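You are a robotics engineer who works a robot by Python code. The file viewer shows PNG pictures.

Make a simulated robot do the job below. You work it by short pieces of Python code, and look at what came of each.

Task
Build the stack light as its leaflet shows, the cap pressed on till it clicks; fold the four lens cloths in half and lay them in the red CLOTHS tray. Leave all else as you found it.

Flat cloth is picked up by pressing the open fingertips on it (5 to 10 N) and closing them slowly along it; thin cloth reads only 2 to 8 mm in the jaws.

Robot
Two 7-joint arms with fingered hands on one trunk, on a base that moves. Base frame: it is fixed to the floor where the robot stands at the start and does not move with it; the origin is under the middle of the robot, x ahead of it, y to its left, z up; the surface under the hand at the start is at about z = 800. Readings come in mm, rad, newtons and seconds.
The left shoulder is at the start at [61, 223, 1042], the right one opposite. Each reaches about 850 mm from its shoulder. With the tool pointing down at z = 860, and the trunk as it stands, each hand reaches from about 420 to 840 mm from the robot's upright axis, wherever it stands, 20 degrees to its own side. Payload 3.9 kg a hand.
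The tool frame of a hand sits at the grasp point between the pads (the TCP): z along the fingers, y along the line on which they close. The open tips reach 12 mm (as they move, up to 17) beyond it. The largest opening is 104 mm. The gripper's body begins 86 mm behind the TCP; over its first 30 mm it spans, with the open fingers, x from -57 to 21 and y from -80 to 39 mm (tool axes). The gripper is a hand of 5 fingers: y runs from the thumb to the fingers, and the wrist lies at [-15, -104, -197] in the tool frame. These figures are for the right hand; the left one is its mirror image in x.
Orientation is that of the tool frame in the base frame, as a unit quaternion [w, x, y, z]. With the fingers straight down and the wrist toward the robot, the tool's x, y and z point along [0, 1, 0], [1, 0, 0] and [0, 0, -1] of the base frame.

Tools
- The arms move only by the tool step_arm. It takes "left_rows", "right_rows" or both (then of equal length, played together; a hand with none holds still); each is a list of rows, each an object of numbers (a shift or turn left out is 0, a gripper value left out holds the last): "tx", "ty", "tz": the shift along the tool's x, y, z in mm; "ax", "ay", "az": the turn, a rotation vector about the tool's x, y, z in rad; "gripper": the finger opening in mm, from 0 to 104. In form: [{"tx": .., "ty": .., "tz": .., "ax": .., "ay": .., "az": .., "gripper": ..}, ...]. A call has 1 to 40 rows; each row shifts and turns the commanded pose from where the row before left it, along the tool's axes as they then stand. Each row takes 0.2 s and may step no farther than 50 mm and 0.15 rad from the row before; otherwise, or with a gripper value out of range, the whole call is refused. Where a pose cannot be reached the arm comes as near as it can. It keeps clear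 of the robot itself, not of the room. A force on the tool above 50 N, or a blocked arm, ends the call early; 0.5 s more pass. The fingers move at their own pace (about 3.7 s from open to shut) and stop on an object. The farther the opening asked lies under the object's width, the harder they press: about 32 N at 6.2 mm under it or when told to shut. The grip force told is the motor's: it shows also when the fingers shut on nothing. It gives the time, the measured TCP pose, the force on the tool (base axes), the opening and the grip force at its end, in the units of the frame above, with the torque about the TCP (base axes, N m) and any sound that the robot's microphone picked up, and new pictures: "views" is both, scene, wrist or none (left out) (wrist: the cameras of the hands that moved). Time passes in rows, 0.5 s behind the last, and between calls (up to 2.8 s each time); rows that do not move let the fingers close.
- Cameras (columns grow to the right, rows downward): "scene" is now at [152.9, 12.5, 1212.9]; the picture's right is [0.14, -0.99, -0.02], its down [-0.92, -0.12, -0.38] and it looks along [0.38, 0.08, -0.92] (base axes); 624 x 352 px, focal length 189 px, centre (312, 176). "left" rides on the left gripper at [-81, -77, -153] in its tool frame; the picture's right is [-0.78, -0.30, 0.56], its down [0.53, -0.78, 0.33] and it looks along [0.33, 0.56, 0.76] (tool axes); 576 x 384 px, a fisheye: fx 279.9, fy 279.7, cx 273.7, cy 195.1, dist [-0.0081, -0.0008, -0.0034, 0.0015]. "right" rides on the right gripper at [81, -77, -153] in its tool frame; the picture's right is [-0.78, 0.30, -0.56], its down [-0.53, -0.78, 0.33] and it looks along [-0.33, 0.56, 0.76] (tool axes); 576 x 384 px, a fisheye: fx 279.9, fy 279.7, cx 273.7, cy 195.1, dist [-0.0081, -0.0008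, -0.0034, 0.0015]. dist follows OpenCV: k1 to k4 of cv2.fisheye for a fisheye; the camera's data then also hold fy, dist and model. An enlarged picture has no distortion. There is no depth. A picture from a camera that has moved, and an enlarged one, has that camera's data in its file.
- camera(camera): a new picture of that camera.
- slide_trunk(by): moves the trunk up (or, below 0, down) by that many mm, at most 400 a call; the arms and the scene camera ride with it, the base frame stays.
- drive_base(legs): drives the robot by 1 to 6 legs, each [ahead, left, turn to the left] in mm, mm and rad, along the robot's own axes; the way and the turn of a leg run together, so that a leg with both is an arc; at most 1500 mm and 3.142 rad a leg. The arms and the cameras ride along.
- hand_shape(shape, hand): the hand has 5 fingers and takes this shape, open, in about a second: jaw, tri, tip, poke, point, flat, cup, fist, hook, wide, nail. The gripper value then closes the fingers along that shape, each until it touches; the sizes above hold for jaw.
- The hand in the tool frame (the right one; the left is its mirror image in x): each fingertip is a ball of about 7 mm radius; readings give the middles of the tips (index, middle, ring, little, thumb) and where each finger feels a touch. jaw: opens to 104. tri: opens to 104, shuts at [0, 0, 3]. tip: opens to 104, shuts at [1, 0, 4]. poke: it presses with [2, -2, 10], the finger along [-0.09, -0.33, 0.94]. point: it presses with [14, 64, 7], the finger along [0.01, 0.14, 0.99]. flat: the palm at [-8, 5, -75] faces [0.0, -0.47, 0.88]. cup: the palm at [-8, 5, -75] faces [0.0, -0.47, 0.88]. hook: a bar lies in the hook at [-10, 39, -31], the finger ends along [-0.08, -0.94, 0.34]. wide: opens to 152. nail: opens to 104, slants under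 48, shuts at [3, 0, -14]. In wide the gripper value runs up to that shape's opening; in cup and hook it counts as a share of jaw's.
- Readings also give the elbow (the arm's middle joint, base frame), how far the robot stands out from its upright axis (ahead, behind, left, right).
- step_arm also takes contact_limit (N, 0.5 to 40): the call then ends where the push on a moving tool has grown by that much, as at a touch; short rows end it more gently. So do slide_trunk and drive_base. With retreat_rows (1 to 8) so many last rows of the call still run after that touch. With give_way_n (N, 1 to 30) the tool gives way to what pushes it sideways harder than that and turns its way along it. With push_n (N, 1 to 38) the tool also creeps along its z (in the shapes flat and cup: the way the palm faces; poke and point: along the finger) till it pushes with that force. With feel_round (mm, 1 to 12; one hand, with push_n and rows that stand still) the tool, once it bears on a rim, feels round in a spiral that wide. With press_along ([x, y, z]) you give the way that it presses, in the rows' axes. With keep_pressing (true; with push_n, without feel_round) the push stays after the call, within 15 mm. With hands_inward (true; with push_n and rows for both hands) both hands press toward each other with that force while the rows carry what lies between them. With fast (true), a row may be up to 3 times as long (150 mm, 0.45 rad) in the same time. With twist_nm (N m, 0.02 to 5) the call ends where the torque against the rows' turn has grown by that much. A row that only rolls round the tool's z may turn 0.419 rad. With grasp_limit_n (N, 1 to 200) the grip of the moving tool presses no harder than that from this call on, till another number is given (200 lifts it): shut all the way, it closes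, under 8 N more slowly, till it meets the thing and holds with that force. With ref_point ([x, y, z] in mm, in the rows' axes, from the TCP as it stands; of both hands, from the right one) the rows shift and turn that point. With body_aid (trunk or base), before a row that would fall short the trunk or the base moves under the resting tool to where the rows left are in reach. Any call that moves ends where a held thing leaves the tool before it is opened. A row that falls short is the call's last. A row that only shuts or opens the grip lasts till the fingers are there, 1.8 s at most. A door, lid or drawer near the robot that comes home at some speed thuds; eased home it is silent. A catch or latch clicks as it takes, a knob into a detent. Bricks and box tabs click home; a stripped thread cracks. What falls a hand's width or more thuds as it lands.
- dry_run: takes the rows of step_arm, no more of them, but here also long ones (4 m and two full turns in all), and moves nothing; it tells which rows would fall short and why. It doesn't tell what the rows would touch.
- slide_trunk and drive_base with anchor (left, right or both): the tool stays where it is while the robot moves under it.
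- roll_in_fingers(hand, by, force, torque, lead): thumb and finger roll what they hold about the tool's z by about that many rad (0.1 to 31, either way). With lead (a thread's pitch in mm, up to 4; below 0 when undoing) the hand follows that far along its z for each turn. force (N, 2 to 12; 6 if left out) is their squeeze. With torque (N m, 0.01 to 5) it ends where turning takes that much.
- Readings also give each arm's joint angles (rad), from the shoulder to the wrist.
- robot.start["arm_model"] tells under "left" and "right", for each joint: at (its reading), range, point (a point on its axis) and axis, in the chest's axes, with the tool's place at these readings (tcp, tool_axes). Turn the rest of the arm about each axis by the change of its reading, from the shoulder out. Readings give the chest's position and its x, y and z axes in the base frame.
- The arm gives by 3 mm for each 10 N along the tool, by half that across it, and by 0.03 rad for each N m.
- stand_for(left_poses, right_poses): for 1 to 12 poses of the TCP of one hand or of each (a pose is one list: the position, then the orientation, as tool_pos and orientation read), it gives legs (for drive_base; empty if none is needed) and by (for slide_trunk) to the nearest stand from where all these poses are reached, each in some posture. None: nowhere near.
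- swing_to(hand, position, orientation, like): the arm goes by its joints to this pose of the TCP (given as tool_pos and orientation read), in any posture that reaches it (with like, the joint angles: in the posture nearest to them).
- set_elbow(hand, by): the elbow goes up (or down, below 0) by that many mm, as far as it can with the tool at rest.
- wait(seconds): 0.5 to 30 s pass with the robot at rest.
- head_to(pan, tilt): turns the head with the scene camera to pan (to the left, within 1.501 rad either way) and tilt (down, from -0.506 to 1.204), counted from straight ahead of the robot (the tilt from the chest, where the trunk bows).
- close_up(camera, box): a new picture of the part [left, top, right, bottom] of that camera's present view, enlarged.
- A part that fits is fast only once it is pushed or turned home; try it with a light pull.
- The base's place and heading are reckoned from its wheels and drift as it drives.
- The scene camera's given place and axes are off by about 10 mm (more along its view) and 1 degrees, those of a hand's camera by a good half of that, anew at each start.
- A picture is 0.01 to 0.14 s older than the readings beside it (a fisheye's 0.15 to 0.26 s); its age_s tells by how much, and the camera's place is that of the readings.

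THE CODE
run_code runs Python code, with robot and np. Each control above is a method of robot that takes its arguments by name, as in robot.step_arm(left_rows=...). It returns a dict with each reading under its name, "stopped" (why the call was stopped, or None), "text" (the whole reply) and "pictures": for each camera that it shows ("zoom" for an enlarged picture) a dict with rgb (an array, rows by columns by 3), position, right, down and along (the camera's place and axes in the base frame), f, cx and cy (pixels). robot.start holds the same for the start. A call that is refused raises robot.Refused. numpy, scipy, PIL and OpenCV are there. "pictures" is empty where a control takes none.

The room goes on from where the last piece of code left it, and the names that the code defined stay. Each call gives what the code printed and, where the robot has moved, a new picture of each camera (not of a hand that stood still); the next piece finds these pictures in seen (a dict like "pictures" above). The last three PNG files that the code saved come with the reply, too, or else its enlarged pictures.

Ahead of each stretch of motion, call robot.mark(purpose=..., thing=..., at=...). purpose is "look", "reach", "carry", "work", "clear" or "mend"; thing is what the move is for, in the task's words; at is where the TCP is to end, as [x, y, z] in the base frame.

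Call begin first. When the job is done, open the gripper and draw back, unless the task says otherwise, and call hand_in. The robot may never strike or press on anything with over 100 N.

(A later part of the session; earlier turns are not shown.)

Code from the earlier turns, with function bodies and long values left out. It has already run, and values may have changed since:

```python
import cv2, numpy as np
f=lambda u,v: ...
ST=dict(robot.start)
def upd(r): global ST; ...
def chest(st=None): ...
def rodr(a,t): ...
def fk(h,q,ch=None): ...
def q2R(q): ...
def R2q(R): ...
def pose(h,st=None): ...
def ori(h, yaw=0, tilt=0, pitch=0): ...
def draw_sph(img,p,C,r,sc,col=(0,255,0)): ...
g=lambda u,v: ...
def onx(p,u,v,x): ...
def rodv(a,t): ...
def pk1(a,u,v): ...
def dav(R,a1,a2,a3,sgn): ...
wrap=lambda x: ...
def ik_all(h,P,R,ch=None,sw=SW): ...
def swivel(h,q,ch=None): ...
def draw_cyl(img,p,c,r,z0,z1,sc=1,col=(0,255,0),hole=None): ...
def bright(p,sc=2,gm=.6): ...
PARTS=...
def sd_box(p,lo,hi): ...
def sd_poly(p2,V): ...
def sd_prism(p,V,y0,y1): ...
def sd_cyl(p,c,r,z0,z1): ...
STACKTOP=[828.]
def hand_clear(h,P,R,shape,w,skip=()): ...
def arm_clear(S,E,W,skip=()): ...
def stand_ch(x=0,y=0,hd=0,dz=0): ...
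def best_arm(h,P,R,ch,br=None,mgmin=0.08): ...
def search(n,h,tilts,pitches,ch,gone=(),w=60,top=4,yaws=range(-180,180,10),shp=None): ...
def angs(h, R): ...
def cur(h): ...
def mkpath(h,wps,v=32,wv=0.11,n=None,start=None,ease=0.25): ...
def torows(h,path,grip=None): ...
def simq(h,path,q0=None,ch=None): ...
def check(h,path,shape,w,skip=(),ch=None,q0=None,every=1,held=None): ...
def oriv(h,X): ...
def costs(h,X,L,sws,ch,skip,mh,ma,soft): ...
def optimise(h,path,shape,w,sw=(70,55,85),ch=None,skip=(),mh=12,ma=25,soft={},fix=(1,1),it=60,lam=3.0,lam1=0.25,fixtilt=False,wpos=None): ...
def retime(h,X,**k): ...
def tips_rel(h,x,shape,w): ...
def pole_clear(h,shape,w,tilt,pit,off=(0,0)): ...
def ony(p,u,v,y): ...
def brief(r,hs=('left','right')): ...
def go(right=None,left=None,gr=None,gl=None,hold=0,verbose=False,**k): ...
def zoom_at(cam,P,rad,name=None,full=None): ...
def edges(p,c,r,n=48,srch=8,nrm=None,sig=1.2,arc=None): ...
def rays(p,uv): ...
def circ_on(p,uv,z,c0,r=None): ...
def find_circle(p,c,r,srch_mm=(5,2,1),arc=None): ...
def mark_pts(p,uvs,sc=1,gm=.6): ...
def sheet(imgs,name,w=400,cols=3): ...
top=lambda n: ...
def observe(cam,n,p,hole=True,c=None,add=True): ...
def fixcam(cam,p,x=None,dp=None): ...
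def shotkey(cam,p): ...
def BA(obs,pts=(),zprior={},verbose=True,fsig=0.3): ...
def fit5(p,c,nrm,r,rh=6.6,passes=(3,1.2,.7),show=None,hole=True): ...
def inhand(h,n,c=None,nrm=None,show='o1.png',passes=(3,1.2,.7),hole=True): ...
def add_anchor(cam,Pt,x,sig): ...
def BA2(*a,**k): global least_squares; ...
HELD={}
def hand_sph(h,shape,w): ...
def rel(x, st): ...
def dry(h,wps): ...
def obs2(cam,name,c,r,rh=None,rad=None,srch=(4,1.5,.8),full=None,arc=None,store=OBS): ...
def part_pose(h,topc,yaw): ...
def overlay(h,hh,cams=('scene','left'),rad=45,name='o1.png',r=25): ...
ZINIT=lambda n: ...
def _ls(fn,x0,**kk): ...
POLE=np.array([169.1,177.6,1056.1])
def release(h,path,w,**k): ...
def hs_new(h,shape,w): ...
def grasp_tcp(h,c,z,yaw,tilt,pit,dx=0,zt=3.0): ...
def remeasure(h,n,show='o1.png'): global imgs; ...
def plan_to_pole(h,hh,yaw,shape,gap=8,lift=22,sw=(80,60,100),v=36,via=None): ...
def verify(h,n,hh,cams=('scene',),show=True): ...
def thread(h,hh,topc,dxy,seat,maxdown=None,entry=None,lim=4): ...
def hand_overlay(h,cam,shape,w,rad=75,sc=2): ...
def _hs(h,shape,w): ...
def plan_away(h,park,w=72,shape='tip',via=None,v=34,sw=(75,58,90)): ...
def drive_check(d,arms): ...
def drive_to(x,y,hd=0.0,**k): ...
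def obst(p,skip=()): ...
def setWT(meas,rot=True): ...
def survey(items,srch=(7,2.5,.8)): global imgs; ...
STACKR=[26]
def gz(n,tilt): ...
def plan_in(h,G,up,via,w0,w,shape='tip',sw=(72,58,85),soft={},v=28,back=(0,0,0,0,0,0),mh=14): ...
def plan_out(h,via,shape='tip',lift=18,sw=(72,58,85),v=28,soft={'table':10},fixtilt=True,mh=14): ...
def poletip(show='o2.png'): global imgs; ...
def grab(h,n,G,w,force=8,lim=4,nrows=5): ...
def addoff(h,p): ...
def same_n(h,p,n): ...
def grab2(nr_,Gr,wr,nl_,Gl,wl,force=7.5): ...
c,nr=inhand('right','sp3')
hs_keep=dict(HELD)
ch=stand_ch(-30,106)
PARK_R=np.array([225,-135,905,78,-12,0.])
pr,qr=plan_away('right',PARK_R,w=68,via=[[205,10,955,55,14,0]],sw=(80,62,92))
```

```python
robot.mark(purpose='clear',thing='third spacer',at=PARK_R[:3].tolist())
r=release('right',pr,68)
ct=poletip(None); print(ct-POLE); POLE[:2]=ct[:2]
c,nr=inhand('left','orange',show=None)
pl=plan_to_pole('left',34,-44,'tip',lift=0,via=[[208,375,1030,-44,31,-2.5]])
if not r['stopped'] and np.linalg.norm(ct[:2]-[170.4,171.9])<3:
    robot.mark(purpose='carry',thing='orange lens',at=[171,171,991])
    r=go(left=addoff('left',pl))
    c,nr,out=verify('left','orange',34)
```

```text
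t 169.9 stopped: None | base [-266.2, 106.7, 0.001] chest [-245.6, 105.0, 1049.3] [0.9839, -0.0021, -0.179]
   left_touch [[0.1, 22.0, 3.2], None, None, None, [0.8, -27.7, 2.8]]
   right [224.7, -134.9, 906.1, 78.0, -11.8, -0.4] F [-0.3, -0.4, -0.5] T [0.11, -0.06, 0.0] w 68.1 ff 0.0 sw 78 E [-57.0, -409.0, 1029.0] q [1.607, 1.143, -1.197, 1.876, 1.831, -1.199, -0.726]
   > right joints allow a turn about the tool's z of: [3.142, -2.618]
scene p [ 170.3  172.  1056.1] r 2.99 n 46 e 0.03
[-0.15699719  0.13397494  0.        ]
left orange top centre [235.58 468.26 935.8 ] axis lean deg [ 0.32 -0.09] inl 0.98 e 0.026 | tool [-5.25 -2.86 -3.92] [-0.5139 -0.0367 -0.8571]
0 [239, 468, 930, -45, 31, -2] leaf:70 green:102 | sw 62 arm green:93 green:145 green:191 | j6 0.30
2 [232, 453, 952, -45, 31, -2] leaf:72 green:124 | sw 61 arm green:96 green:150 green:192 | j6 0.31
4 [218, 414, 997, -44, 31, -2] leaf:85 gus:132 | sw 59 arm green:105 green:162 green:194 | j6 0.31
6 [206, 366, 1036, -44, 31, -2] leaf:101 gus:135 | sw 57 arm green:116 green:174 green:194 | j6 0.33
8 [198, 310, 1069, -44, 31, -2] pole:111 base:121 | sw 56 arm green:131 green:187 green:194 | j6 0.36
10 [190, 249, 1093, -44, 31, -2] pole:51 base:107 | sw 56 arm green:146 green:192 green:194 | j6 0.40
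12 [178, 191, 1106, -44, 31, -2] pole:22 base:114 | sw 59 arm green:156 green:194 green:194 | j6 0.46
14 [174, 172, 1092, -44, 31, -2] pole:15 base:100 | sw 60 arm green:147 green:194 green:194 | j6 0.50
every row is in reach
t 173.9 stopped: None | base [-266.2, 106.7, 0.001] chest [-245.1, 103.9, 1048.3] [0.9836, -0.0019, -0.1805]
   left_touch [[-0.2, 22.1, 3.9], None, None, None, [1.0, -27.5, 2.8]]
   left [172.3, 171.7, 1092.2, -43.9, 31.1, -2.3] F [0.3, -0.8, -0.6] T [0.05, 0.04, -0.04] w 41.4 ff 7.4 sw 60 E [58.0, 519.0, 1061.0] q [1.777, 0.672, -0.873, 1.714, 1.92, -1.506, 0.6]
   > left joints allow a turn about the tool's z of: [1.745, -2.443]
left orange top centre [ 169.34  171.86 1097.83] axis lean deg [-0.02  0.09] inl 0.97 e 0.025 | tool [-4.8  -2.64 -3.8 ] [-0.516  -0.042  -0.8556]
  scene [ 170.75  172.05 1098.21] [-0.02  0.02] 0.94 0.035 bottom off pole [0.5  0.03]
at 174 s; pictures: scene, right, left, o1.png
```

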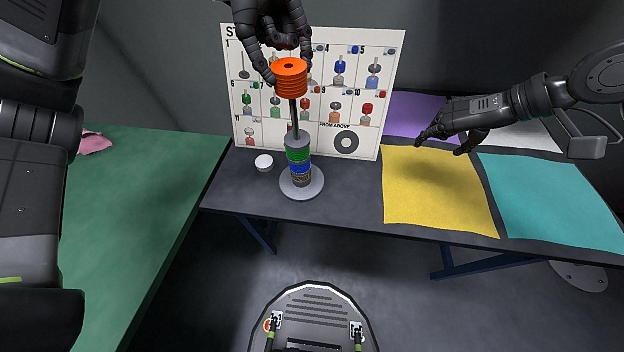

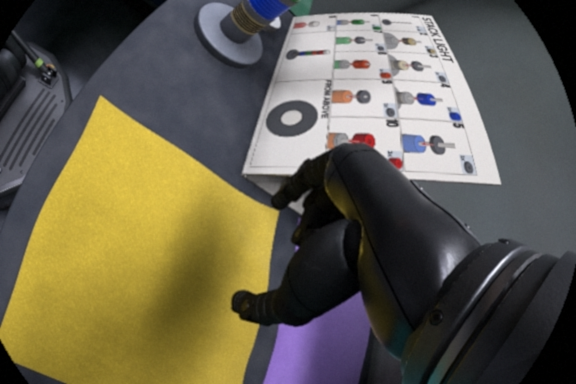

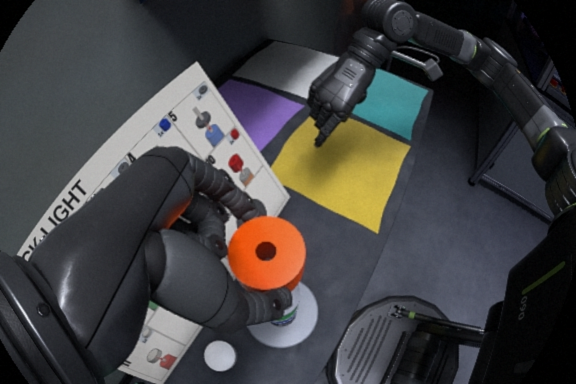

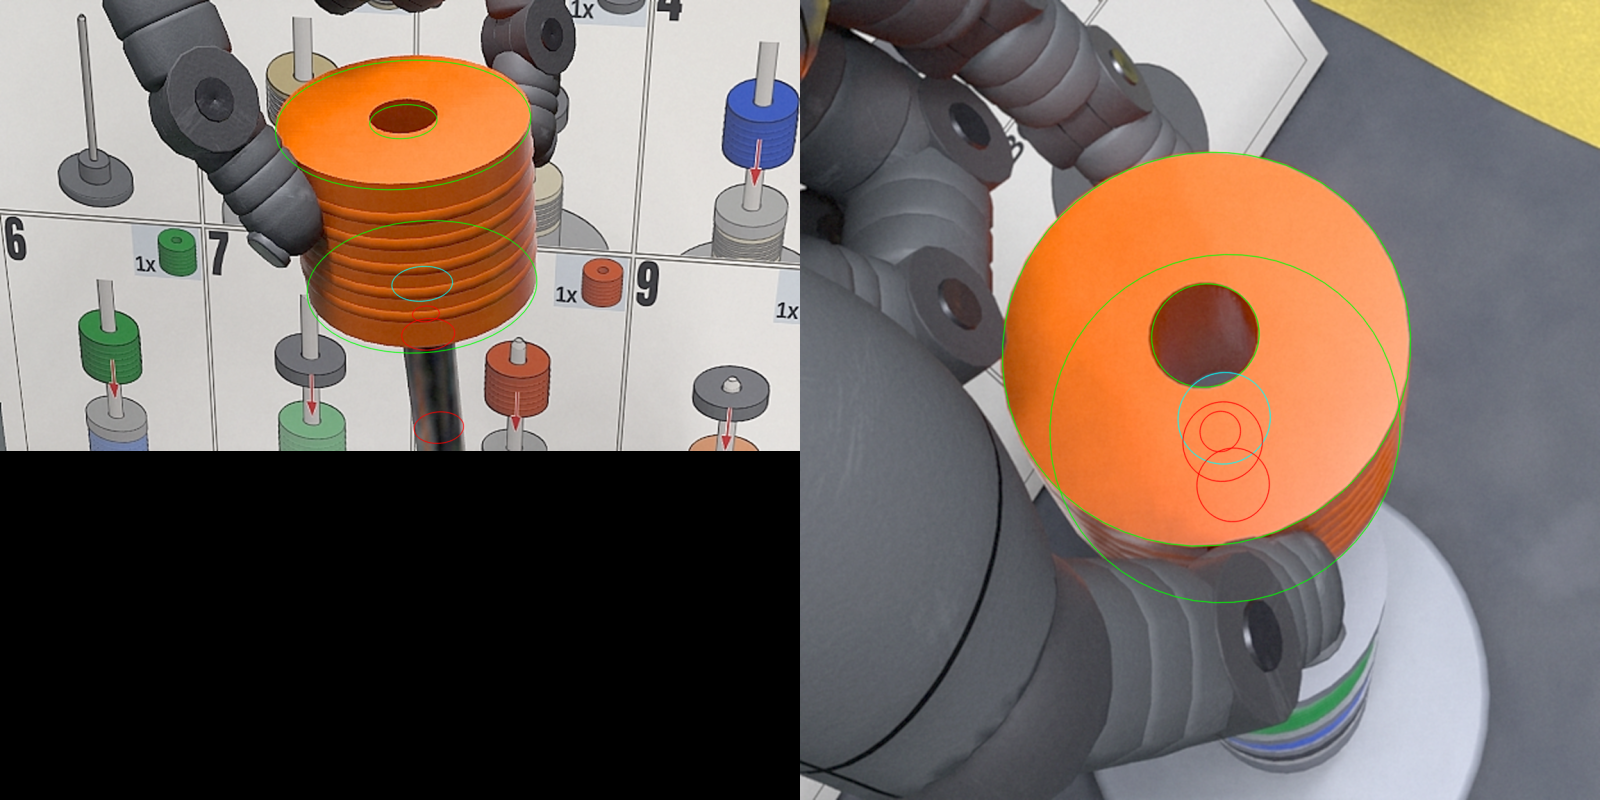

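```python
r=thread('left',34,c+[0,0,.3],(-0.4,0.0),964)
c,nr=inhand('left','orange')
HELD.pop('left'); STACKTOP[0]=998.; STACKR[0]=25
PARK_L=np.array([245,452,905,-12,26,0.])
pl,ql=plan_away('left',PARK_L,w=70,via=[[208,330,965,-28,28,-1]],sw=(68,55,85))
drive_check((236,0),{'left':(PARK_L,ql,'tip')})
```

```text
t 175.4 stopped: None | base [-266.2, 106.7, 0.001] chest [-245.1, 104.0, 1048.3] [0.9836, -0.0019, -0.1805]
   left_touch [[0.9, 21.9, 3.4], None, None, None, [1.2, -27.4, 3.6]]
   left [172.6, 171.1, 1069.2, -43.9, 31.2, -2.2] F [0.3, -0.7, -0.8] T [0.03, 0.04, -0.03] w 41.4 ff 8.0 sw 61 E [55.0, 525.0, 1047.0] q [1.723, 0.695, -0.878, 1.761, 1.895, -1.471, 0.593]
   > left joints allow a turn about the tool's z of: [1.745, -2.443]
t 177.2 stopped: None | base [-266.2, 106.7, 0.001] chest [-245.2, 104.0, 1048.3] [0.9836, -0.0019, -0.1804]
   left_touch [[-0.2, 21.8, 3.7], None, None, None, [0.8, -25.6, 2.9]]
   left [171.8, 171.6, 992.6, -43.9, 31.2, -2.2] F [1.1, -0.5, -1.1] T [-0.04, 0.12, -0.11] w 41.4 ff 7.4 sw 64 E [38.0, 541.0, 1003.0] q [1.543, 0.761, -0.904, 1.883, 1.806, -1.356, 0.545]
   > left joints allow a turn about the tool's z of: [1.92, -2.793]
left orange top centre [168.8  171.61 998.3 ] axis lean deg [0.09 0.05] inl 0.86 e 0.036 | tool [-4.88 -2.73 -3.93] [-0.5153 -0.04   -0.8561]
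0 [172, 172, 993, -44, 31, -2] base:8 pole:13 | sw 64 arm green:72 pole:138 pole:138 | j4 0.64
2 [189, 190, 1000, -44, 31, -2] base:14 pole:35 | sw 63 arm green:80 green:154 pole:159 | j6 0.62
4 [219, 239, 1002, -41, 31, -2] base:56 leaf:72 | sw 61 arm green:87 green:156 leaf:177 | j6 0.57
6 [236, 296, 987, -35, 30, -2] leaf:53 gus:64 | sw 62 arm green:81 green:152 leaf:179 | j6 0.59
8 [243, 351, 961, -27, 28, -1] leaf:38 gus:54 | sw 66 arm green:72 green:147 green:193 | j6 0.67
10 [245, 406, 932, -19, 27, -1] leaf:22 gus:86 | sw 71 arm green:68 green:149 green:193 | j6 0.78
12 [245, 445, 909, -13, 26, 0] leaf:45 green:98 | sw 75 arm green:69 green:155 green:193 | j4 0.81
13 [245, 452, 905, -12, 26, 0] leaf:52 green:94 | sw 76 arm green:70 green:156 green:193 | j4 0.81
every row is in reach
left [245. 452. 905.] leaf:52 arm green:156 E [-123.  641. 1008.]
left [284. 452. 905.] leaf:52 arm green:156 E [ -84.  641. 1008.]
left [324. 452. 905.] leaf:65 arm green:156 E [ -45.  641. 1008.]
left [363. 452. 905.] leaf:69 arm green:156 E [  -5.  641. 1008.]
left [402. 452. 905.] leaf:78 arm green:156 E [  34.  641. 1008.]
left [442. 452. 905.] leaf:72 arm base:152 E [  73.  641. 1008.]
left [481. 452. 905.] leaf:58 arm base:124 E [ 113.  641. 1008.]
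at 177 s; pictures: scene, left, o1.png
```

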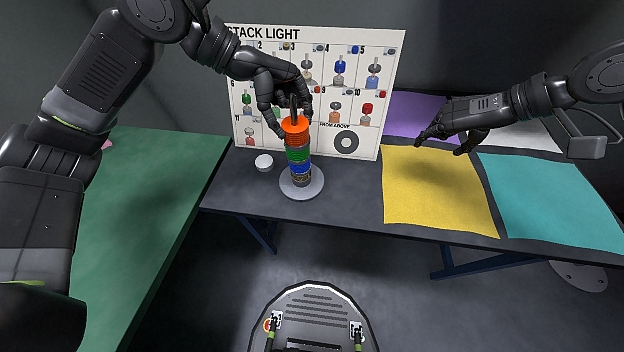

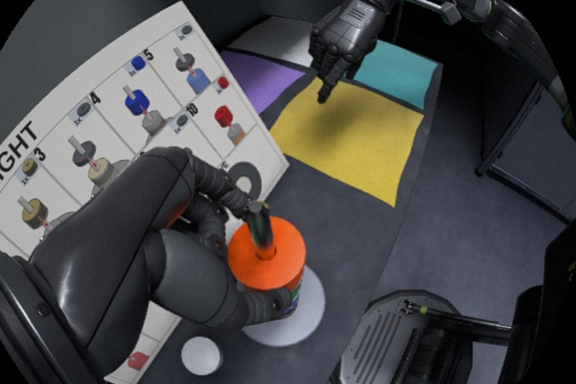

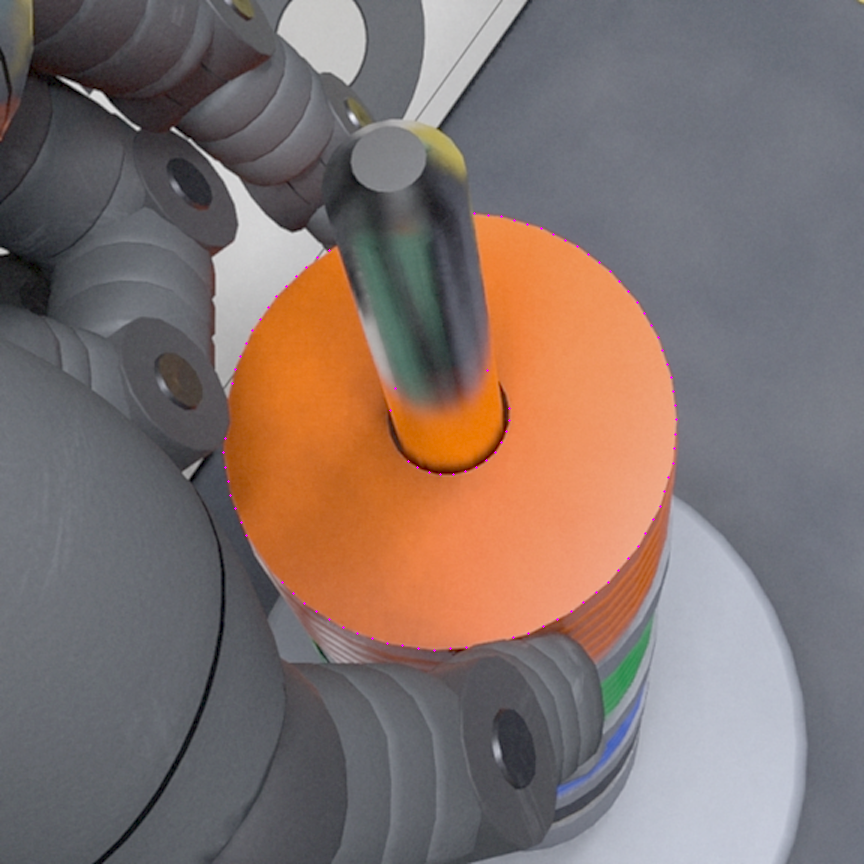

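```python
robot.mark(purpose='clear',thing='orange lens',at=PARK_L[:3].tolist())
r=release('left',pl,70)
robot.mark(purpose='reach',thing='fourth spacer and red lens',at=[588,342,812])
r=drive_to(-30,106,ST['robot x, y, heading'][2])
m=survey([('right','red'),('left','sp4'),('left','red'),('scene','cap')]); setWT(m)
GS=grasp_tcp('left',PARTS['sp4'],812.0,-3,26,0,0)
pl,gl_=plan_in('left',GS,20,[[545,400,865,-7,26,0]],70,70,sw=(74,58,85))
GR=grasp_tcp('right',PARTS['red'],830,98,-25,0)
pr,gr=plan_in('right',GR,20,[[540,-60,880,88,-22,0],[595,70,858,96,-25,0]],68,67,sw=(72,58,82))
```

```text
t 182.1 stopped: None | base [-266.2, 106.7, 0.001] chest [-245.9, 105.0, 1048.7] [0.9838, -0.0021, -0.1793]
   left [246.4, 451.2, 905.3, -12.2, 25.7, 0.4] F [0.4, -1.0, -0.5] T [0.06, 0.03, 0.02] w 71.5 ff 0.0 sw 76 E [-123.0, 643.0, 1008.0] q [1.206, 1.339, -0.815, 1.71, 1.801, -1.1, 0.215]
   > left joints allow a turn about the tool's z of: [1.571, -2.967]
t 184.3 stopped: None | base [-29.3, 104.0, 0.0] chest [-6.4, 105.3, 1048.6] [0.9836, -0.0023, -0.1803]
   left [486.4, 451.5, 904.6, -12.2, 25.9, 0.1] F [0.1, -0.8, -0.4] T [0.05, -0.02, 0.03] w 71.5 ff 0.0 sw 76 E [117.0, 643.0, 1007.0] q [1.208, 1.335, -0.815, 1.705, 1.801, -1.107, 0.215]
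   right [463.9, -134.8, 905.5, 77.9, -11.7, -0.5] F [-0.1, -0.4, -0.4] T [0.08, -0.03, 0.0] w 68.1 ff 0.0 sw 78 E [182.0, -409.0, 1028.0] q [1.609, 1.141, -1.196, 1.874, 1.833, -1.201, -0.726]
   > stands out: [580.0, 430.0, 600.0, 590.0]
right red [611.9 159.1 834. ] r 24.64 n 48 e 0.03
left sp4 [590.3 342.9 810. ] r 25.72 n 48 e 0.03
left red [612.2 165.3 834. ] r 24.75 n 48 e 0.04
scene cap [219.8 285.1 818. ] r 24.87 n 45 e 0.03
drift -0.49 [ 6.4 -6.1] res {'red': np.float64(1.0), 'sp4': np.float64(1.2), 'cap': np.float64(0.5)}
0 [486, 452, 905, -12, 26, 0] leaf:58 table:100 | sw 76 arm green:68 base:124 base:124 | j4 0.82
2 [509, 434, 891, -11, 27, -1] leaf:38 table:82 | sw 74 arm green:59 base:124 base:124 | j4 0.86
4 [543, 403, 868, -8, 28, -1] leaf:25 sp4:52 | sw 72 arm green:45 leaf:105 leaf:105 | j4 0.92
6 [574, 367, 845, -5, 27, -1] sp4:25 table:34 | sw 72 arm green:34 leaf:80 leaf:79 | j4 0.95
8 [591, 344, 832, -3, 26, 0] sp4:17 wall:18 | sw 71 arm green:27 leaf:65 leaf:63 | j4 0.96
down
0 [591, 344, 832, -3, 26, 0] sp4:17 wall:18 | sw 71 arm green:27 leaf:65 leaf:63 | j4 0.96
1 [591, 344, 822, -3, 26, 0] sp4:10 table:11 | sw 72 arm green:23 leaf:67 leaf:65 | j4 0.97
2 [591, 344, 812, -3, 26, 0] table:1 sp4:7 | sw 72 arm green:20 leaf:68 leaf:67 | j4 0.97
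every row is in reach
0 [464, -135, 906, 78, -12, 0] shelf:46 leaf:77 | sw 78 arm shelf:52 shelf:52 shelf:40 | j4 0.64
2 [473, -120, 903, 79, -12, 0] shelf:50 leaf:74 | sw 78 arm shelf:56 shelf:56 shelf:43 | j4 0.66
4 [493, -86, 896, 83, -14, 1] shelf:59 leaf:77 | sw 78 arm shelf:66 shelf:66 shelf:49 | j4 0.72
6 [517, -43, 888, 87, -16, 2] leaf:65 shelf:70 | sw 77 arm table:72 shelf:77 shelf:56 | j4 0.80
8 [540, -1, 880, 90, -18, 3] leaf:35 table:68 | sw 76 arm leaf:70 leaf:70 shelf:56 | j4 0.90
10 [561, 43, 873, 93, -20, 3] leaf:24 wall:58 | sw 76 arm leaf:55 leaf:57 leaf:56 | j6 0.95
12 [581, 88, 865, 95, -22, 2] red:29 leaf:41 | sw 75 arm leaf:42 leaf:41 leaf:38 | j2 0.86
14 [598, 131, 857, 97, -24, 1] red:13 wall:28 | sw 75 arm leaf:32 leaf:28 leaf:20 | j2 0.72
16 [609, 158, 851, 98, -25, 0] red:11 wall:20 | sw 75 arm leaf:23 leaf:19 leaf:7 | j2 0.64
17 [611, 163, 850, 98, -25, 0] red:12 wall:19 | sw 75 arm leaf:20 leaf:17 leaf:4 | j2 0.62
down
0 [611, 163, 850, 98, -25, 0] red:12 wall:19 | sw 75 arm leaf:20 leaf:17 leaf:4 | j2 0.62
1 [611, 163, 840, 98, -25, 0] red:7 wall:19 | sw 75 arm leaf:22 leaf:21 leaf:6 | j2 0.62
2 [611, 163, 830, 98, -25, 0] red:7 wall:19 | sw 75 arm leaf:25 leaf:24 leaf:10 | j2 0.62
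every row is in reach
at 184 s; pictures: scene, right, left, o1.png
```

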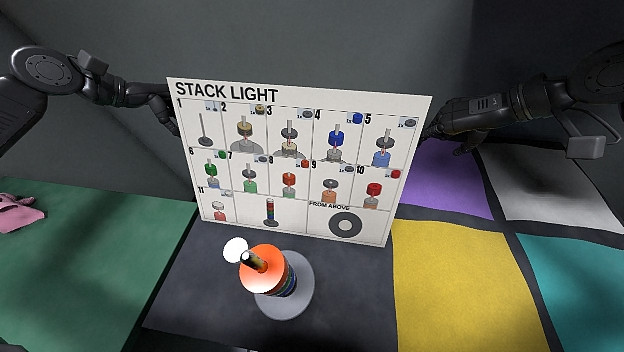

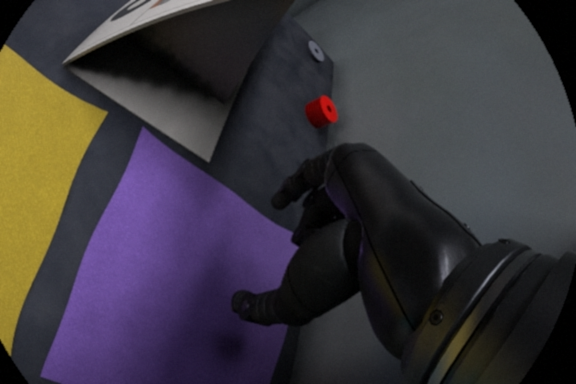

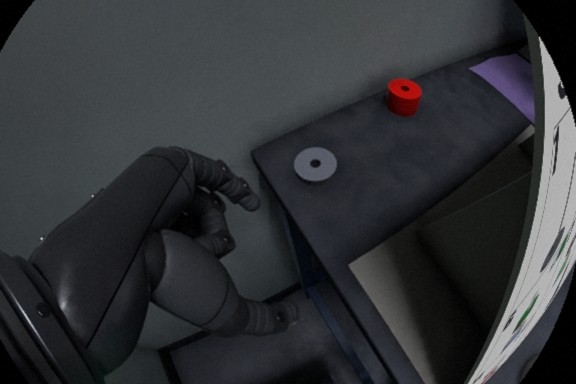

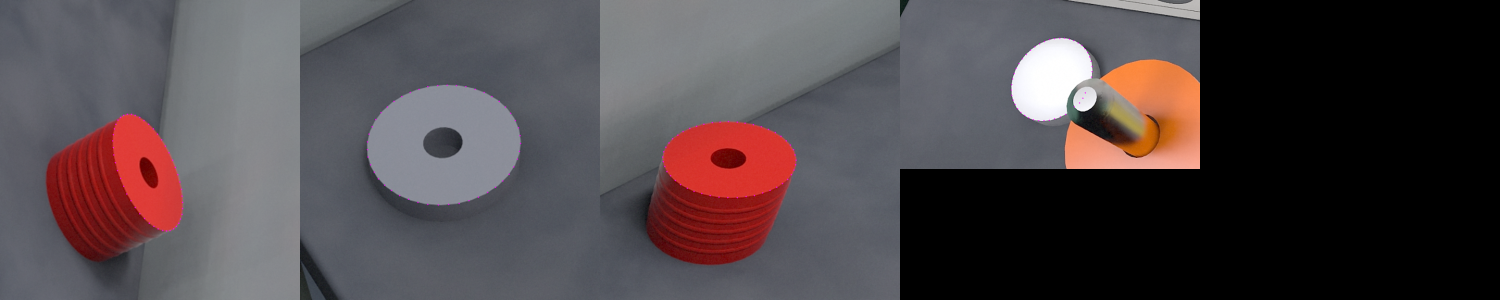

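```python
GR=grasp_tcp('right',PARTS['red'],830,104,-24,2)
pr,gr=plan_in('right',GR,19,[[540,-60,880,90,-20,1],[595,70,858,100,-24,2]],68,68,sw=(72,58,82))
```

```text
0 [464, -135, 906, 78, -12, 0] shelf:46 leaf:77 | sw 78 arm shelf:52 shelf:52 shelf:40 | j4 0.64
2 [472, -120, 903, 80, -12, 0] shelf:49 leaf:73 | sw 78 arm shelf:56 shelf:56 shelf:43 | j4 0.66
4 [491, -84, 897, 83, -14, 1] shelf:58 leaf:74 | sw 78 arm shelf:64 shelf:64 shelf:48 | j4 0.71
6 [513, -41, 889, 88, -16, 2] leaf:61 shelf:68 | sw 77 arm table:73 shelf:75 shelf:54 | j4 0.80
8 [535, 2, 882, 92, -17, 2] leaf:35 table:69 | sw 76 arm leaf:68 leaf:68 shelf:55 | j4 0.90
10 [557, 45, 874, 95, -19, 3] leaf:24 table:61 | sw 75 arm leaf:55 leaf:57 leaf:57 | j6 0.93
12 [577, 89, 865, 99, -21, 3] red:32 leaf:44 | sw 74 arm leaf:46 leaf:45 leaf:43 | j2 0.85
14 [597, 132, 856, 102, -23, 2] red:13 wall:29 | sw 73 arm leaf:37 leaf:36 leaf:29 | j2 0.71
16 [608, 158, 850, 104, -24, 2] red:12 wall:20 | sw 73 arm leaf:27 leaf:28 leaf:17 | j2 0.62
17 [611, 163, 849, 104, -24, 2] red:11 wall:18 | sw 72 arm leaf:25 leaf:27 leaf:15 | j2 0.60
down
0 [611, 163, 849, 104, -24, 2] red:11 wall:18 | sw 72 arm leaf:25 leaf:27 leaf:15 | j2 0.60
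1 [611, 163, 840, 104, -24, 2] red:7 wall:18 | sw 72 arm leaf:27 leaf:30 leaf:18 | j2 0.60
2 [611, 163, 830, 104, -24, 2] red:7 wall:18 | sw 72 arm leaf:30 leaf:32 leaf:21 | j2 0.60
every row is in reach
at 184 s; pictures: scene
```

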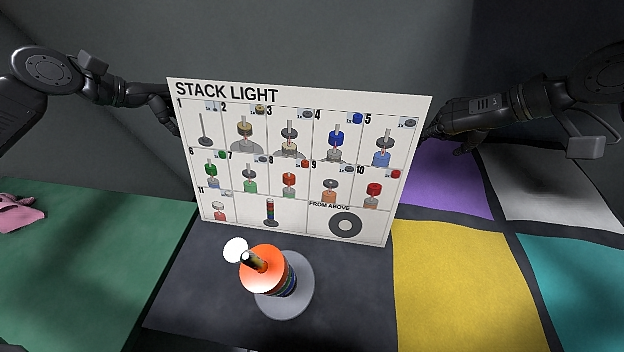

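```python
n=max(len(pr),len(pl))-1
r=go(right=same_n('right',pr,n),left=same_n('left',pl,n),gr=68,gl=70)
cr=remeasure('right','red','o1.png'); cs=remeasure('left','sp4','o2.png')
```

```text
t 188.3 stopped: None | base [-29.3, 104.0, 0.0] chest [-5.7, 106.3, 1048.5] [0.9835, -0.0024, -0.1809]
   right [609.4, 163.4, 850.0, 104.1, -24.2, 2.0] F [-0.3, -0.5, -0.4] T [0.12, -0.07, 0.02] w 68.1 ff 0.1 sw 71 E [351.0, -168.0, 992.0] q [1.576, 0.209, -1.258, 1.084, 1.698, -1.049, -1.211]
   left [590.8, 344.3, 832.8, -3.0, 26.1, -0.1] F [0.2, -0.3, -0.5] T [-0.02, 0.0, -0.01] w 71.5 ff 0.1 sw 70 E [221.0, 580.0, 953.0] q [1.255, 0.929, -0.956, 1.567, 1.323, -0.997, 0.614]
   > left joints allow a turn about the tool's z of: [1.571, -2.269]
   > right joints allow a turn about the tool's z of: [3.491, -0.698]
right red [612.4 162.8 834. ] r 24.97 n 48 e 0.03 hole [612.4 162.8] 6.65 e 0.03
moved by [0.3 0.5]
left sp4 [589.4 342.4 810. ] r 25.79 n 48 e 0.02 hole [589.4 342.4] 6.64 e 0.01
moved by [-0.9 -0.5]
at 188 s; pictures: scene, right, left, o1.png, o2.png
```

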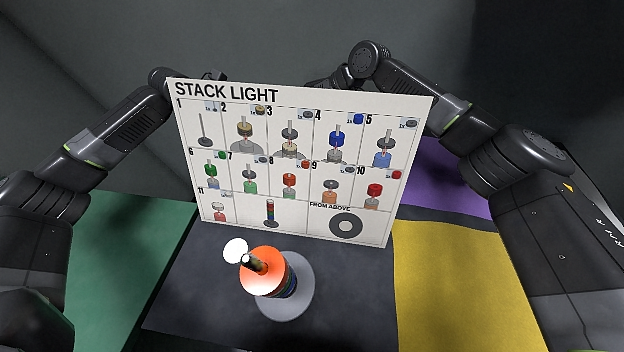

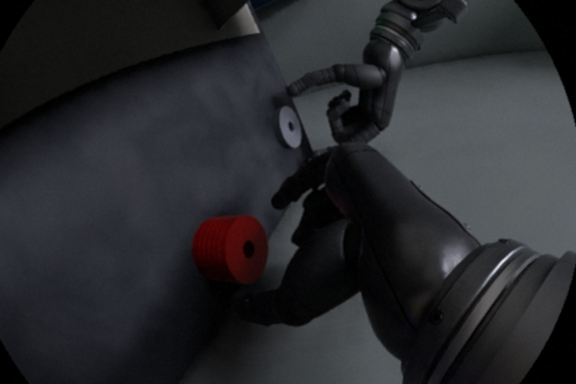

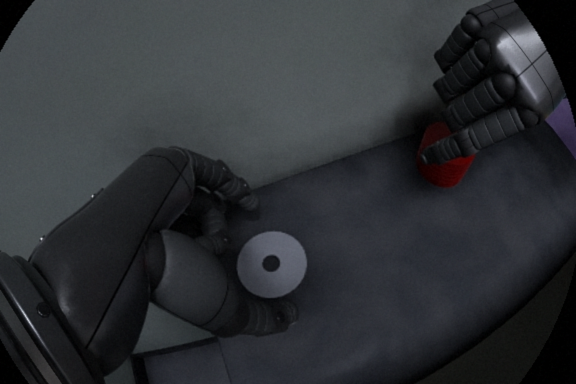

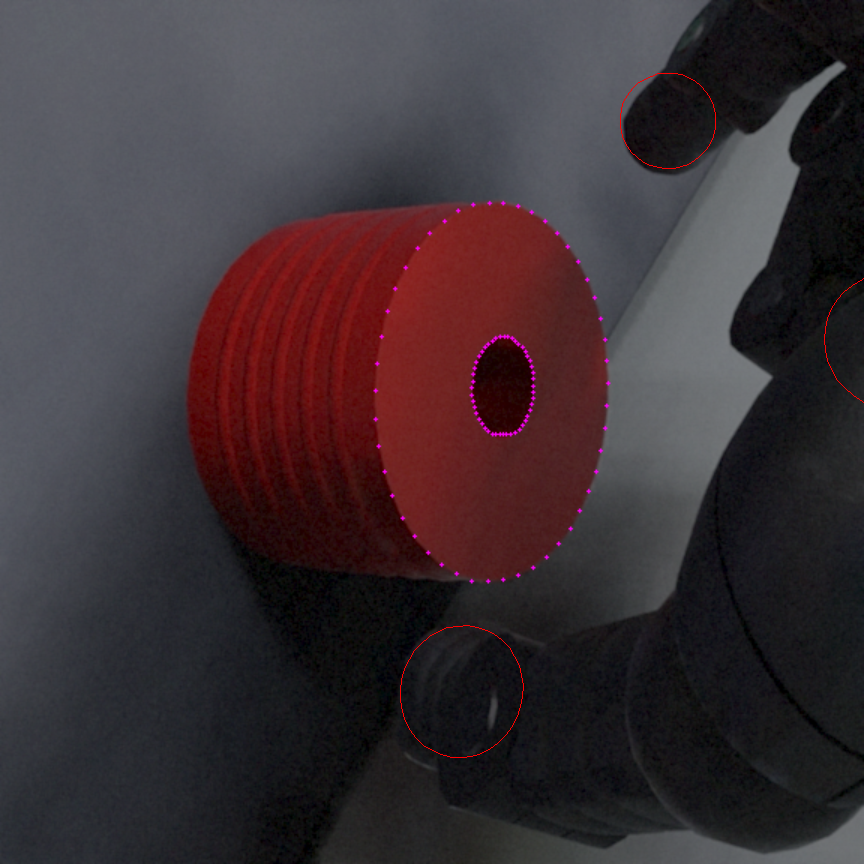

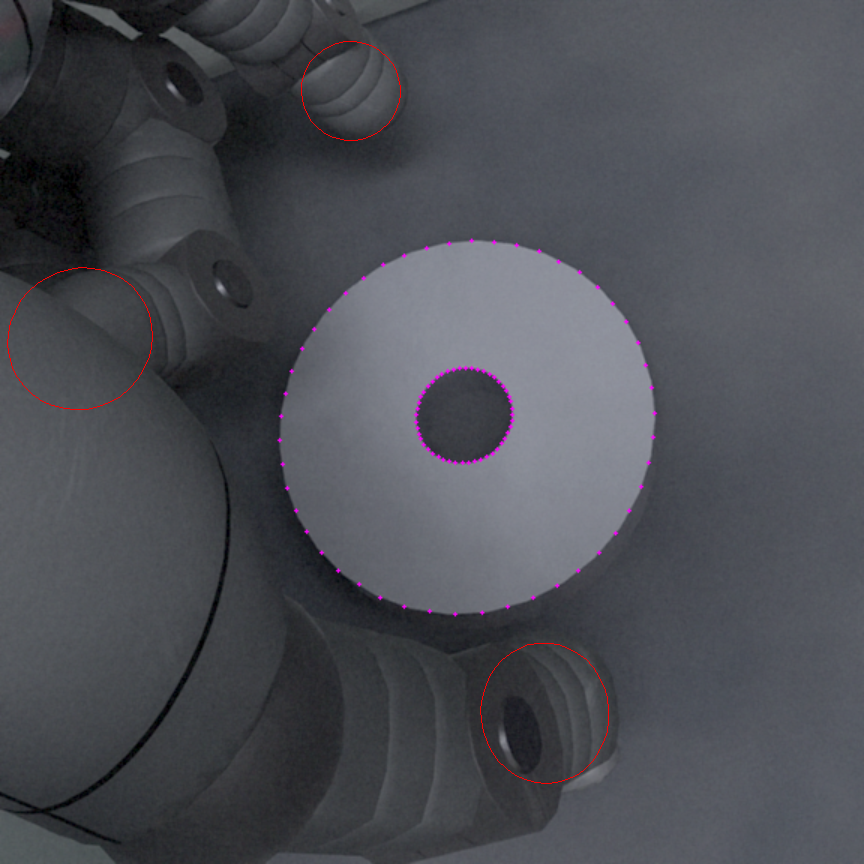

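```python
PARTS['sp4'][:2]=cs[:2]; PARTS['red'][:2]=cr[:2]
GS=grasp_tcp('left',PARTS['sp4'],811.6,-3,26,-0.5,0); GR=grasp_tcp('right',PARTS['red'],830,104,-24,1)
r=grab2('red',GR,68,'sp4',GS,70)
if r:
    PARTS.pop('sp4');PARTS.pop('red'); HELD.update(left=(26,10),right=(25,34))
    pr,qr=plan_out('right',[[595,70,865,100,-24,1],[540,-50,885,90,-24,1],[465,-125,915,75,-24,1]],sw=(72,58,82))
    pl,ql=plan_out('left',[[548,400,865,-10,26,-.5],[485,465,920,-24,26,-.5]],sw=(72,58,82))
    drive_check((-238,0),{'left':(pl[-1],ql,'tip'),'right':(pr[-1],qr,'tip')})
```

```text
t 189.6 stopped: None | base [-29.3, 104.0, 0.0] chest [-5.7, 106.4, 1048.5] [0.9835, -0.0024, -0.1809]
   left_touch [None, None, None, None, [5.5, -47.1, 10.9]]
   right [611.1, 163.3, 830.0, 104.1, -23.8, 0.9] F [-0.1, -0.6, -0.4] T [0.14, -0.04, 0.04] w 68.1 ff 0.0 sw 72 E [350.0, -164.0, 984.0] q [1.553, 0.194, -1.269, 1.059, 1.681, -1.04, -1.229]
   left [591.2, 344.0, 811.9, -2.9, 26.2, -0.1] F [1.0, -0.6, 0.6] T [0.06, 0.12, -0.01] w 71.8 ff 0.0 sw 71 E [219.0, 579.0, 945.0] q [1.216, 0.923, -0.963, 1.555, 1.309, -0.956, 0.602]
   > left joints allow a turn about the tool's z of: [1.571, -2.269]
   > right joints allow a turn about the tool's z of: [3.491, -0.698]
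t 192.0 stopped: None | base [-29.3, 104.0, 0.0] chest [-5.9, 106.3, 1048.5] [0.9835, -0.0023, -0.1807]
   left_mean force [0.6, -0.83, 1.16]
   left_touch [[1.4, 23.1, 4.4], None, None, None, [-0.2, -29.3, 5.0]]
   right_mean force [-0.17, -0.58, -0.24]
   right_touch [[1.0, 24.1, 4.1], None, None, None, [-0.9, -25.3, 2.4]]
   left [591.1, 343.9, 812.2, -2.9, 26.1, -0.1] F [0.7, -0.8, 1.7] T [0.06, 0.09, -0.01] w 44.2 ff 8.2 sw 71 E [219.0, 579.0, 945.0] q [1.216, 0.923, -0.963, 1.555, 1.307, -0.956, 0.602]
   right [611.1, 163.3, 830.0, 104.1, -23.8, 0.9] F [-0.2, -0.6, -0.3] T [0.13, -0.04, 0.02] w 43.5 ff 7.5 sw 72 E [350.0, -163.0, 984.0] q [1.553, 0.194, -1.269, 1.058, 1.681, -1.04, -1.23]
right red top centre [612.45 163.34 833.74] axis lean deg [ 0.17 -0.29] inl 0.86 e 0.041 | tool [-1.96 -0.04 -2.73] [-0.4072  0.0104 -0.9133]
left sp4 top centre [588.71 342.91 808.69] axis lean deg [0.03 0.32] inl 0.94 e 0.021 | tool [ 0.59 -2.42  3.46] [-4.354e-01 -9.000e-04 -9.002e-01]
0 [611, 163, 830, 104, -24, 1] table:-1 wall:17 | sw 71 arm leaf:27 leaf:29 leaf:19 | j2 0.59
2 [610, 160, 847, 104, -24, 1] table:16 wall:18 | sw 72 arm leaf:25 leaf:27 leaf:15 | j2 0.60
4 [598, 126, 867, 103, -24, 1] wall:29 table:36 | sw 72 arm leaf:35 leaf:33 leaf:29 | j2 0.72
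6 [580, 80, 879, 100, -24, 1] leaf:37 wall:45 | sw 74 arm leaf:41 leaf:43 leaf:43 | j2 0.88
8 [559, 34, 888, 96, -24, 1] leaf:22 table:57 | sw 75 arm leaf:50 leaf:54 shelf:54 | j6 0.93
10 [535, -10, 895, 91, -24, 1] leaf:39 table:65 | sw 76 arm leaf:60 leaf:60 shelf:57 | j4 0.79
12 [509, -53, 903, 85, -24, 1] leaf:51 shelf:61 | sw 77 arm shelf:68 shelf:68 shelf:50 | j4 0.64
14 [484, -95, 910, 79, -24, 1] shelf:54 leaf:59 | sw 78 arm shelf:61 shelf:61 shelf:46 | j4 0.53
16 [468, -120, 914, 76, -24, 1] shelf:50 leaf:59 | sw 79 arm shelf:56 shelf:56 shelf:45 | j4 0.46
17 [465, -125, 915, 75, -24, 1] shelf:49 leaf:60 | sw 79 arm shelf:56 shelf:56 shelf:45 | j4 0.45
every row is in reach
0 [591, 344, 812, -3, 26, 0] table:-1 wall:23 | sw 71 arm green:17 leaf:68 leaf:67 | j4 0.97
2 [588, 348, 838, -4, 26, 0] table:25 wall:25 | sw 70 arm green:26 leaf:66 leaf:65 | j4 0.96
4 [566, 377, 873, -9, 26, 0] leaf:32 wall:48 | sw 69 arm green:43 leaf:83 leaf:83 | j6 0.91
6 [536, 412, 895, -15, 26, 0] leaf:30 wall:75 | sw 69 arm green:55 leaf:117 leaf:117 | j6 0.83
8 [503, 447, 912, -21, 26, 0] leaf:66 table:101 | sw 70 arm green:67 base:124 base:124 | j6 0.74
10 [485, 465, 920, -24, 26, 0] leaf:90 table:114 | sw 70 arm green:74 base:124 base:124 | j6 0.68
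every row is in reach
left [485. 465. 920.] leaf:90 arm base:124 E [145. 633. 999.] | right [ 465. -125.  915.] shelf:49 arm shelf:56 E [ 163. -418. 1026.]
left [445. 465. 920.] leaf:100 arm green:147 E [106. 633. 999.] | right [ 425. -125.  915.] leaf:41 arm shelf:56 E [ 123. -418. 1026.]
left [406. 465. 920.] leaf:81 arm green:147 E [ 66. 633. 999.] | right [ 386. -125.  915.] leaf:36 arm shelf:61 E [  84. -418. 1026.]
left [366. 465. 920.] leaf:63 arm green:147 E [ 26. 633. 999.] | right [ 346. -125.  915.] leaf:34 arm shelf:81 E [  44. -418. 1026.]
left [326. 465. 920.] leaf:57 arm green:147 E [-13. 633. 999.] | right [ 306. -125.  915.] leaf:38 arm shelf:108 E [   4. -418. 1026.]
left [287. 465. 920.] leaf:55 arm green:147 E [-53. 633. 999.] | right [ 267. -125.  915.] leaf:50 arm shelf:140 E [ -35. -418. 1026.]
left [247. 465. 920.] leaf:60 arm green:147 E [-93. 633. 999.] | right [ 227. -125.  915.] leaf:70 arm shelf:175 E [ -75. -418. 1026.]
at 192 s; pictures: scene, right, left, o1.png, o2.png
```

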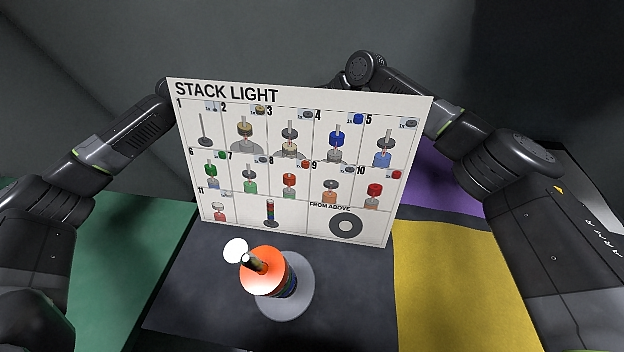

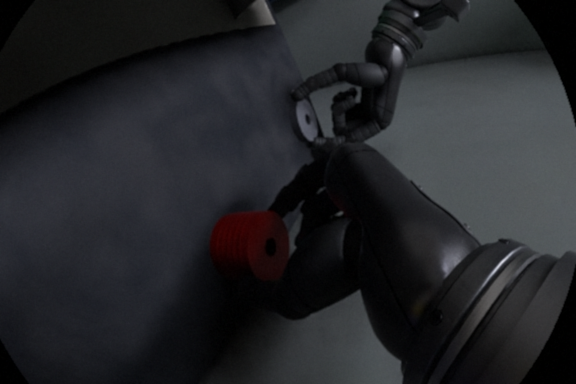

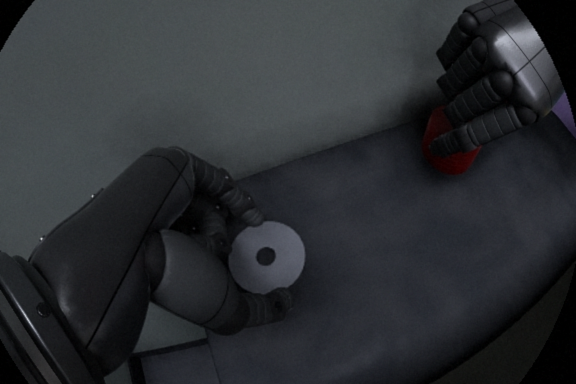

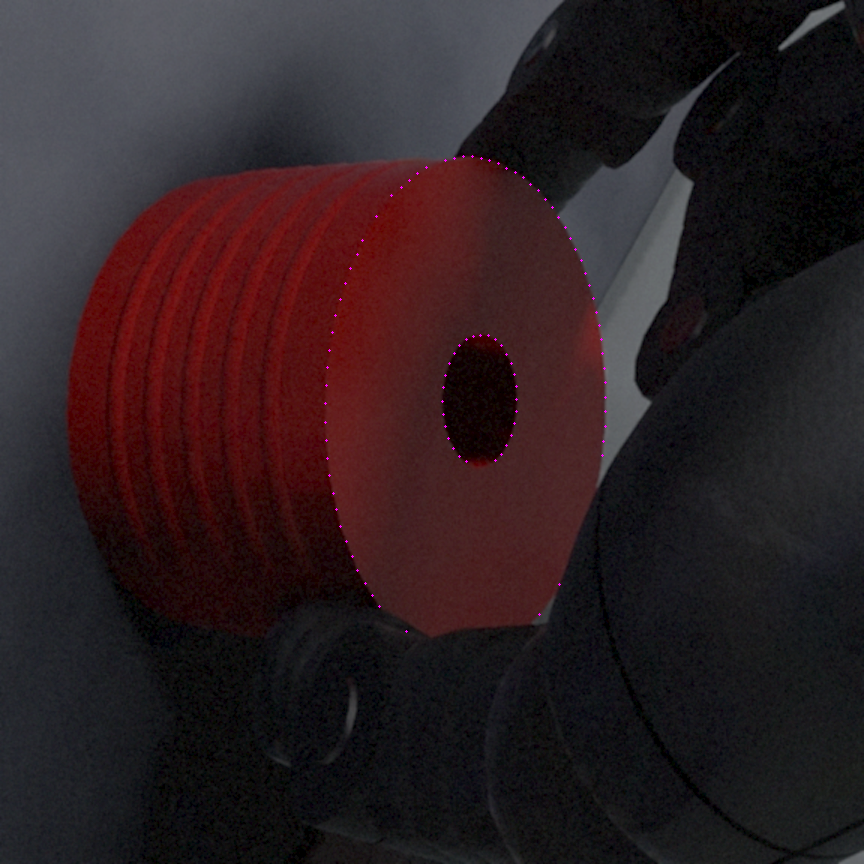

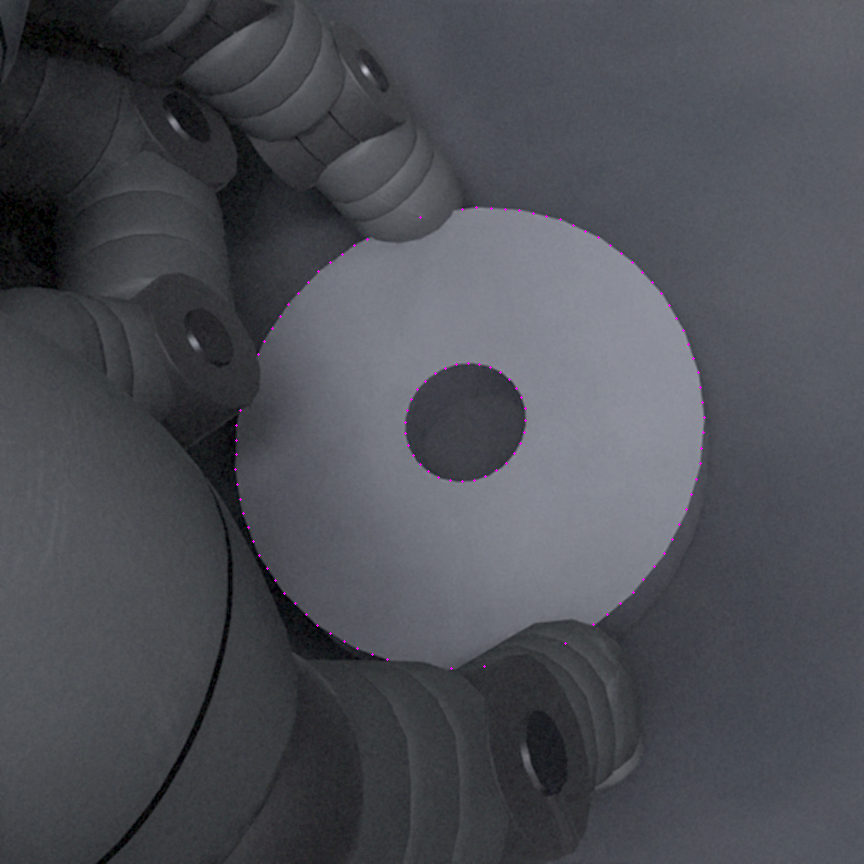

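```python
n=max(len(pr),len(pl))-1
robot.mark(purpose='carry',thing='fourth spacer and red lens',at=[173,172,1011])
r=go(right=same_n('right',pr,n),left=same_n('left',pl,n))
if not r['stopped']:
    r=drive_to(-272,102,ST['robot x, y, heading'][2])
    m=survey([('scene','pole'),('scene','cap')]); setWT(m,rot=False)
    ct=poletip(None); POLE[:2]=ct[:2]
    c,nr=inhand('left','sp4',show=None)
    pl=plan_to_pole('left',10,-42,'tip',lift=0,via=[[212,375,1020,-35,26,0]])
```

```text
t 195.9 stopped: None | base [-29.3, 104.0, 0.0] chest [-7.1, 105.3, 1048.5] [0.9837, -0.0022, -0.1796]
   left_touch [[0.9, 22.9, 4.1], None, None, None, [-0.3, -28.2, 2.9]]
   right_touch [[0.8, 23.8, 4.0], None, None, None, [-0.2, -24.6, 2.6]]
   right [465.2, -125.6, 914.4, 75.1, -24.0, 1.1] F [0.0, -0.3, -0.7] T [0.07, -0.04, 0.03] w 43.9 ff 8.2 sw 79 E [161.0, -419.0, 1027.0] q [1.578, 1.213, -1.171, 2.061, 1.616, -1.038, -0.606]
   left [485.5, 464.2, 919.8, -24.0, 26.0, -0.8] F [0.2, -0.3, -0.6] T [-0.02, 0.01, -0.01] w 44.2 ff 7.6 sw 69 E [146.0, 632.0, 999.0] q [1.269, 1.236, -0.77, 1.518, 1.901, -1.332, -0.045]
   > left joints allow a turn about the tool's z of: [1.222, -2.793]
   > right joints allow a turn about the tool's z of: [2.793, -2.967]
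t 198.4 stopped: None | base [-275.9, 108.0, -0.009] chest [-252.7, 105.2, 1048.5] [0.9836, -0.0086, -0.18]
   left_touch [[0.9, 22.3, 3.6], None, None, None, [-0.6, -27.7, 3.4]]
   right_touch [[0.6, 24.3, 3.4], None, None, None, [0.5, -25.1, 3.1]]
   left [242.2, 460.9, 919.6, -24.4, 26.0, -0.9] F [0.5, -0.5, -1.0] T [-0.03, 0.04, -0.02] w 44.2 ff 7.2 sw 69 E [-97.0, 631.0, 999.0] q [1.271, 1.236, -0.77, 1.518, 1.899, -1.333, -0.045]
   right [218.0, -128.2, 914.2, 74.7, -24.0, 1.1] F [-0.2, -0.7, -0.5] T [0.1, -0.04, 0.04] w 43.7 ff 7.5 sw 79 E [-88.0, -420.0, 1027.0] q [1.58, 1.211, -1.171, 2.061, 1.616, -1.038, -0.604]
   > stands out: [580.0, 430.0, 590.0, 600.0]
scene pole [169.9 172.4 998. ] r 24.78 n 44 e 0.05
scene cap [218.5 284.4 818. ] r 24.88 n 48 e 0.03
drift 0.0 [ 4.7 -4.4] res {'pole': np.float64(1.2), 'cap': np.float64(1.2)}
scene p [ 171.6  173.  1056.1] r 2.98 n 43 e 0.04
left sp4 top centre [239.68 461.12 916.08] axis lean deg [ 0.49 -0.2 ] inl 0.96 e 0.027 | tool [ 0.65 -2.47  3.52] [-0.4386 -0.0064 -0.8987]
0 [242, 461, 920, -24, 26, -1] leaf:65 green:106 | sw 69 arm green:74 green:146 green:192 | j6 0.67
2 [236, 447, 942, -27, 26, -1] leaf:65 green:129 | sw 67 arm green:79 green:150 green:193 | j6 0.62
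4 [222, 411, 989, -32, 26, 0] leaf:85 gus:126 | sw 62 arm green:92 green:158 green:193 | j6 0.52
6 [210, 365, 1027, -36, 26, 0] leaf:101 gus:130 | sw 58 arm green:105 green:168 green:193 | j6 0.45
8 [200, 309, 1057, -40, 26, 0] base:101 pole:109 | sw 56 arm green:120 green:180 green:193 | j6 0.42
10 [191, 248, 1080, -42, 26, 0] pole:49 base:75 | sw 56 arm green:136 green:190 green:193 | j6 0.43
12 [179, 191, 1091, -42, 26, 0] pole:22 base:80 | sw 59 arm green:147 green:193 green:193 | j6 0.47
14 [174, 172, 1078, -42, 26, 0] pole:16 base:66 | sw 60 arm green:137 green:192 green:193 | j6 0.51
every row is in reach
at 198 s; pictures: scene, right, left, o1.png
```

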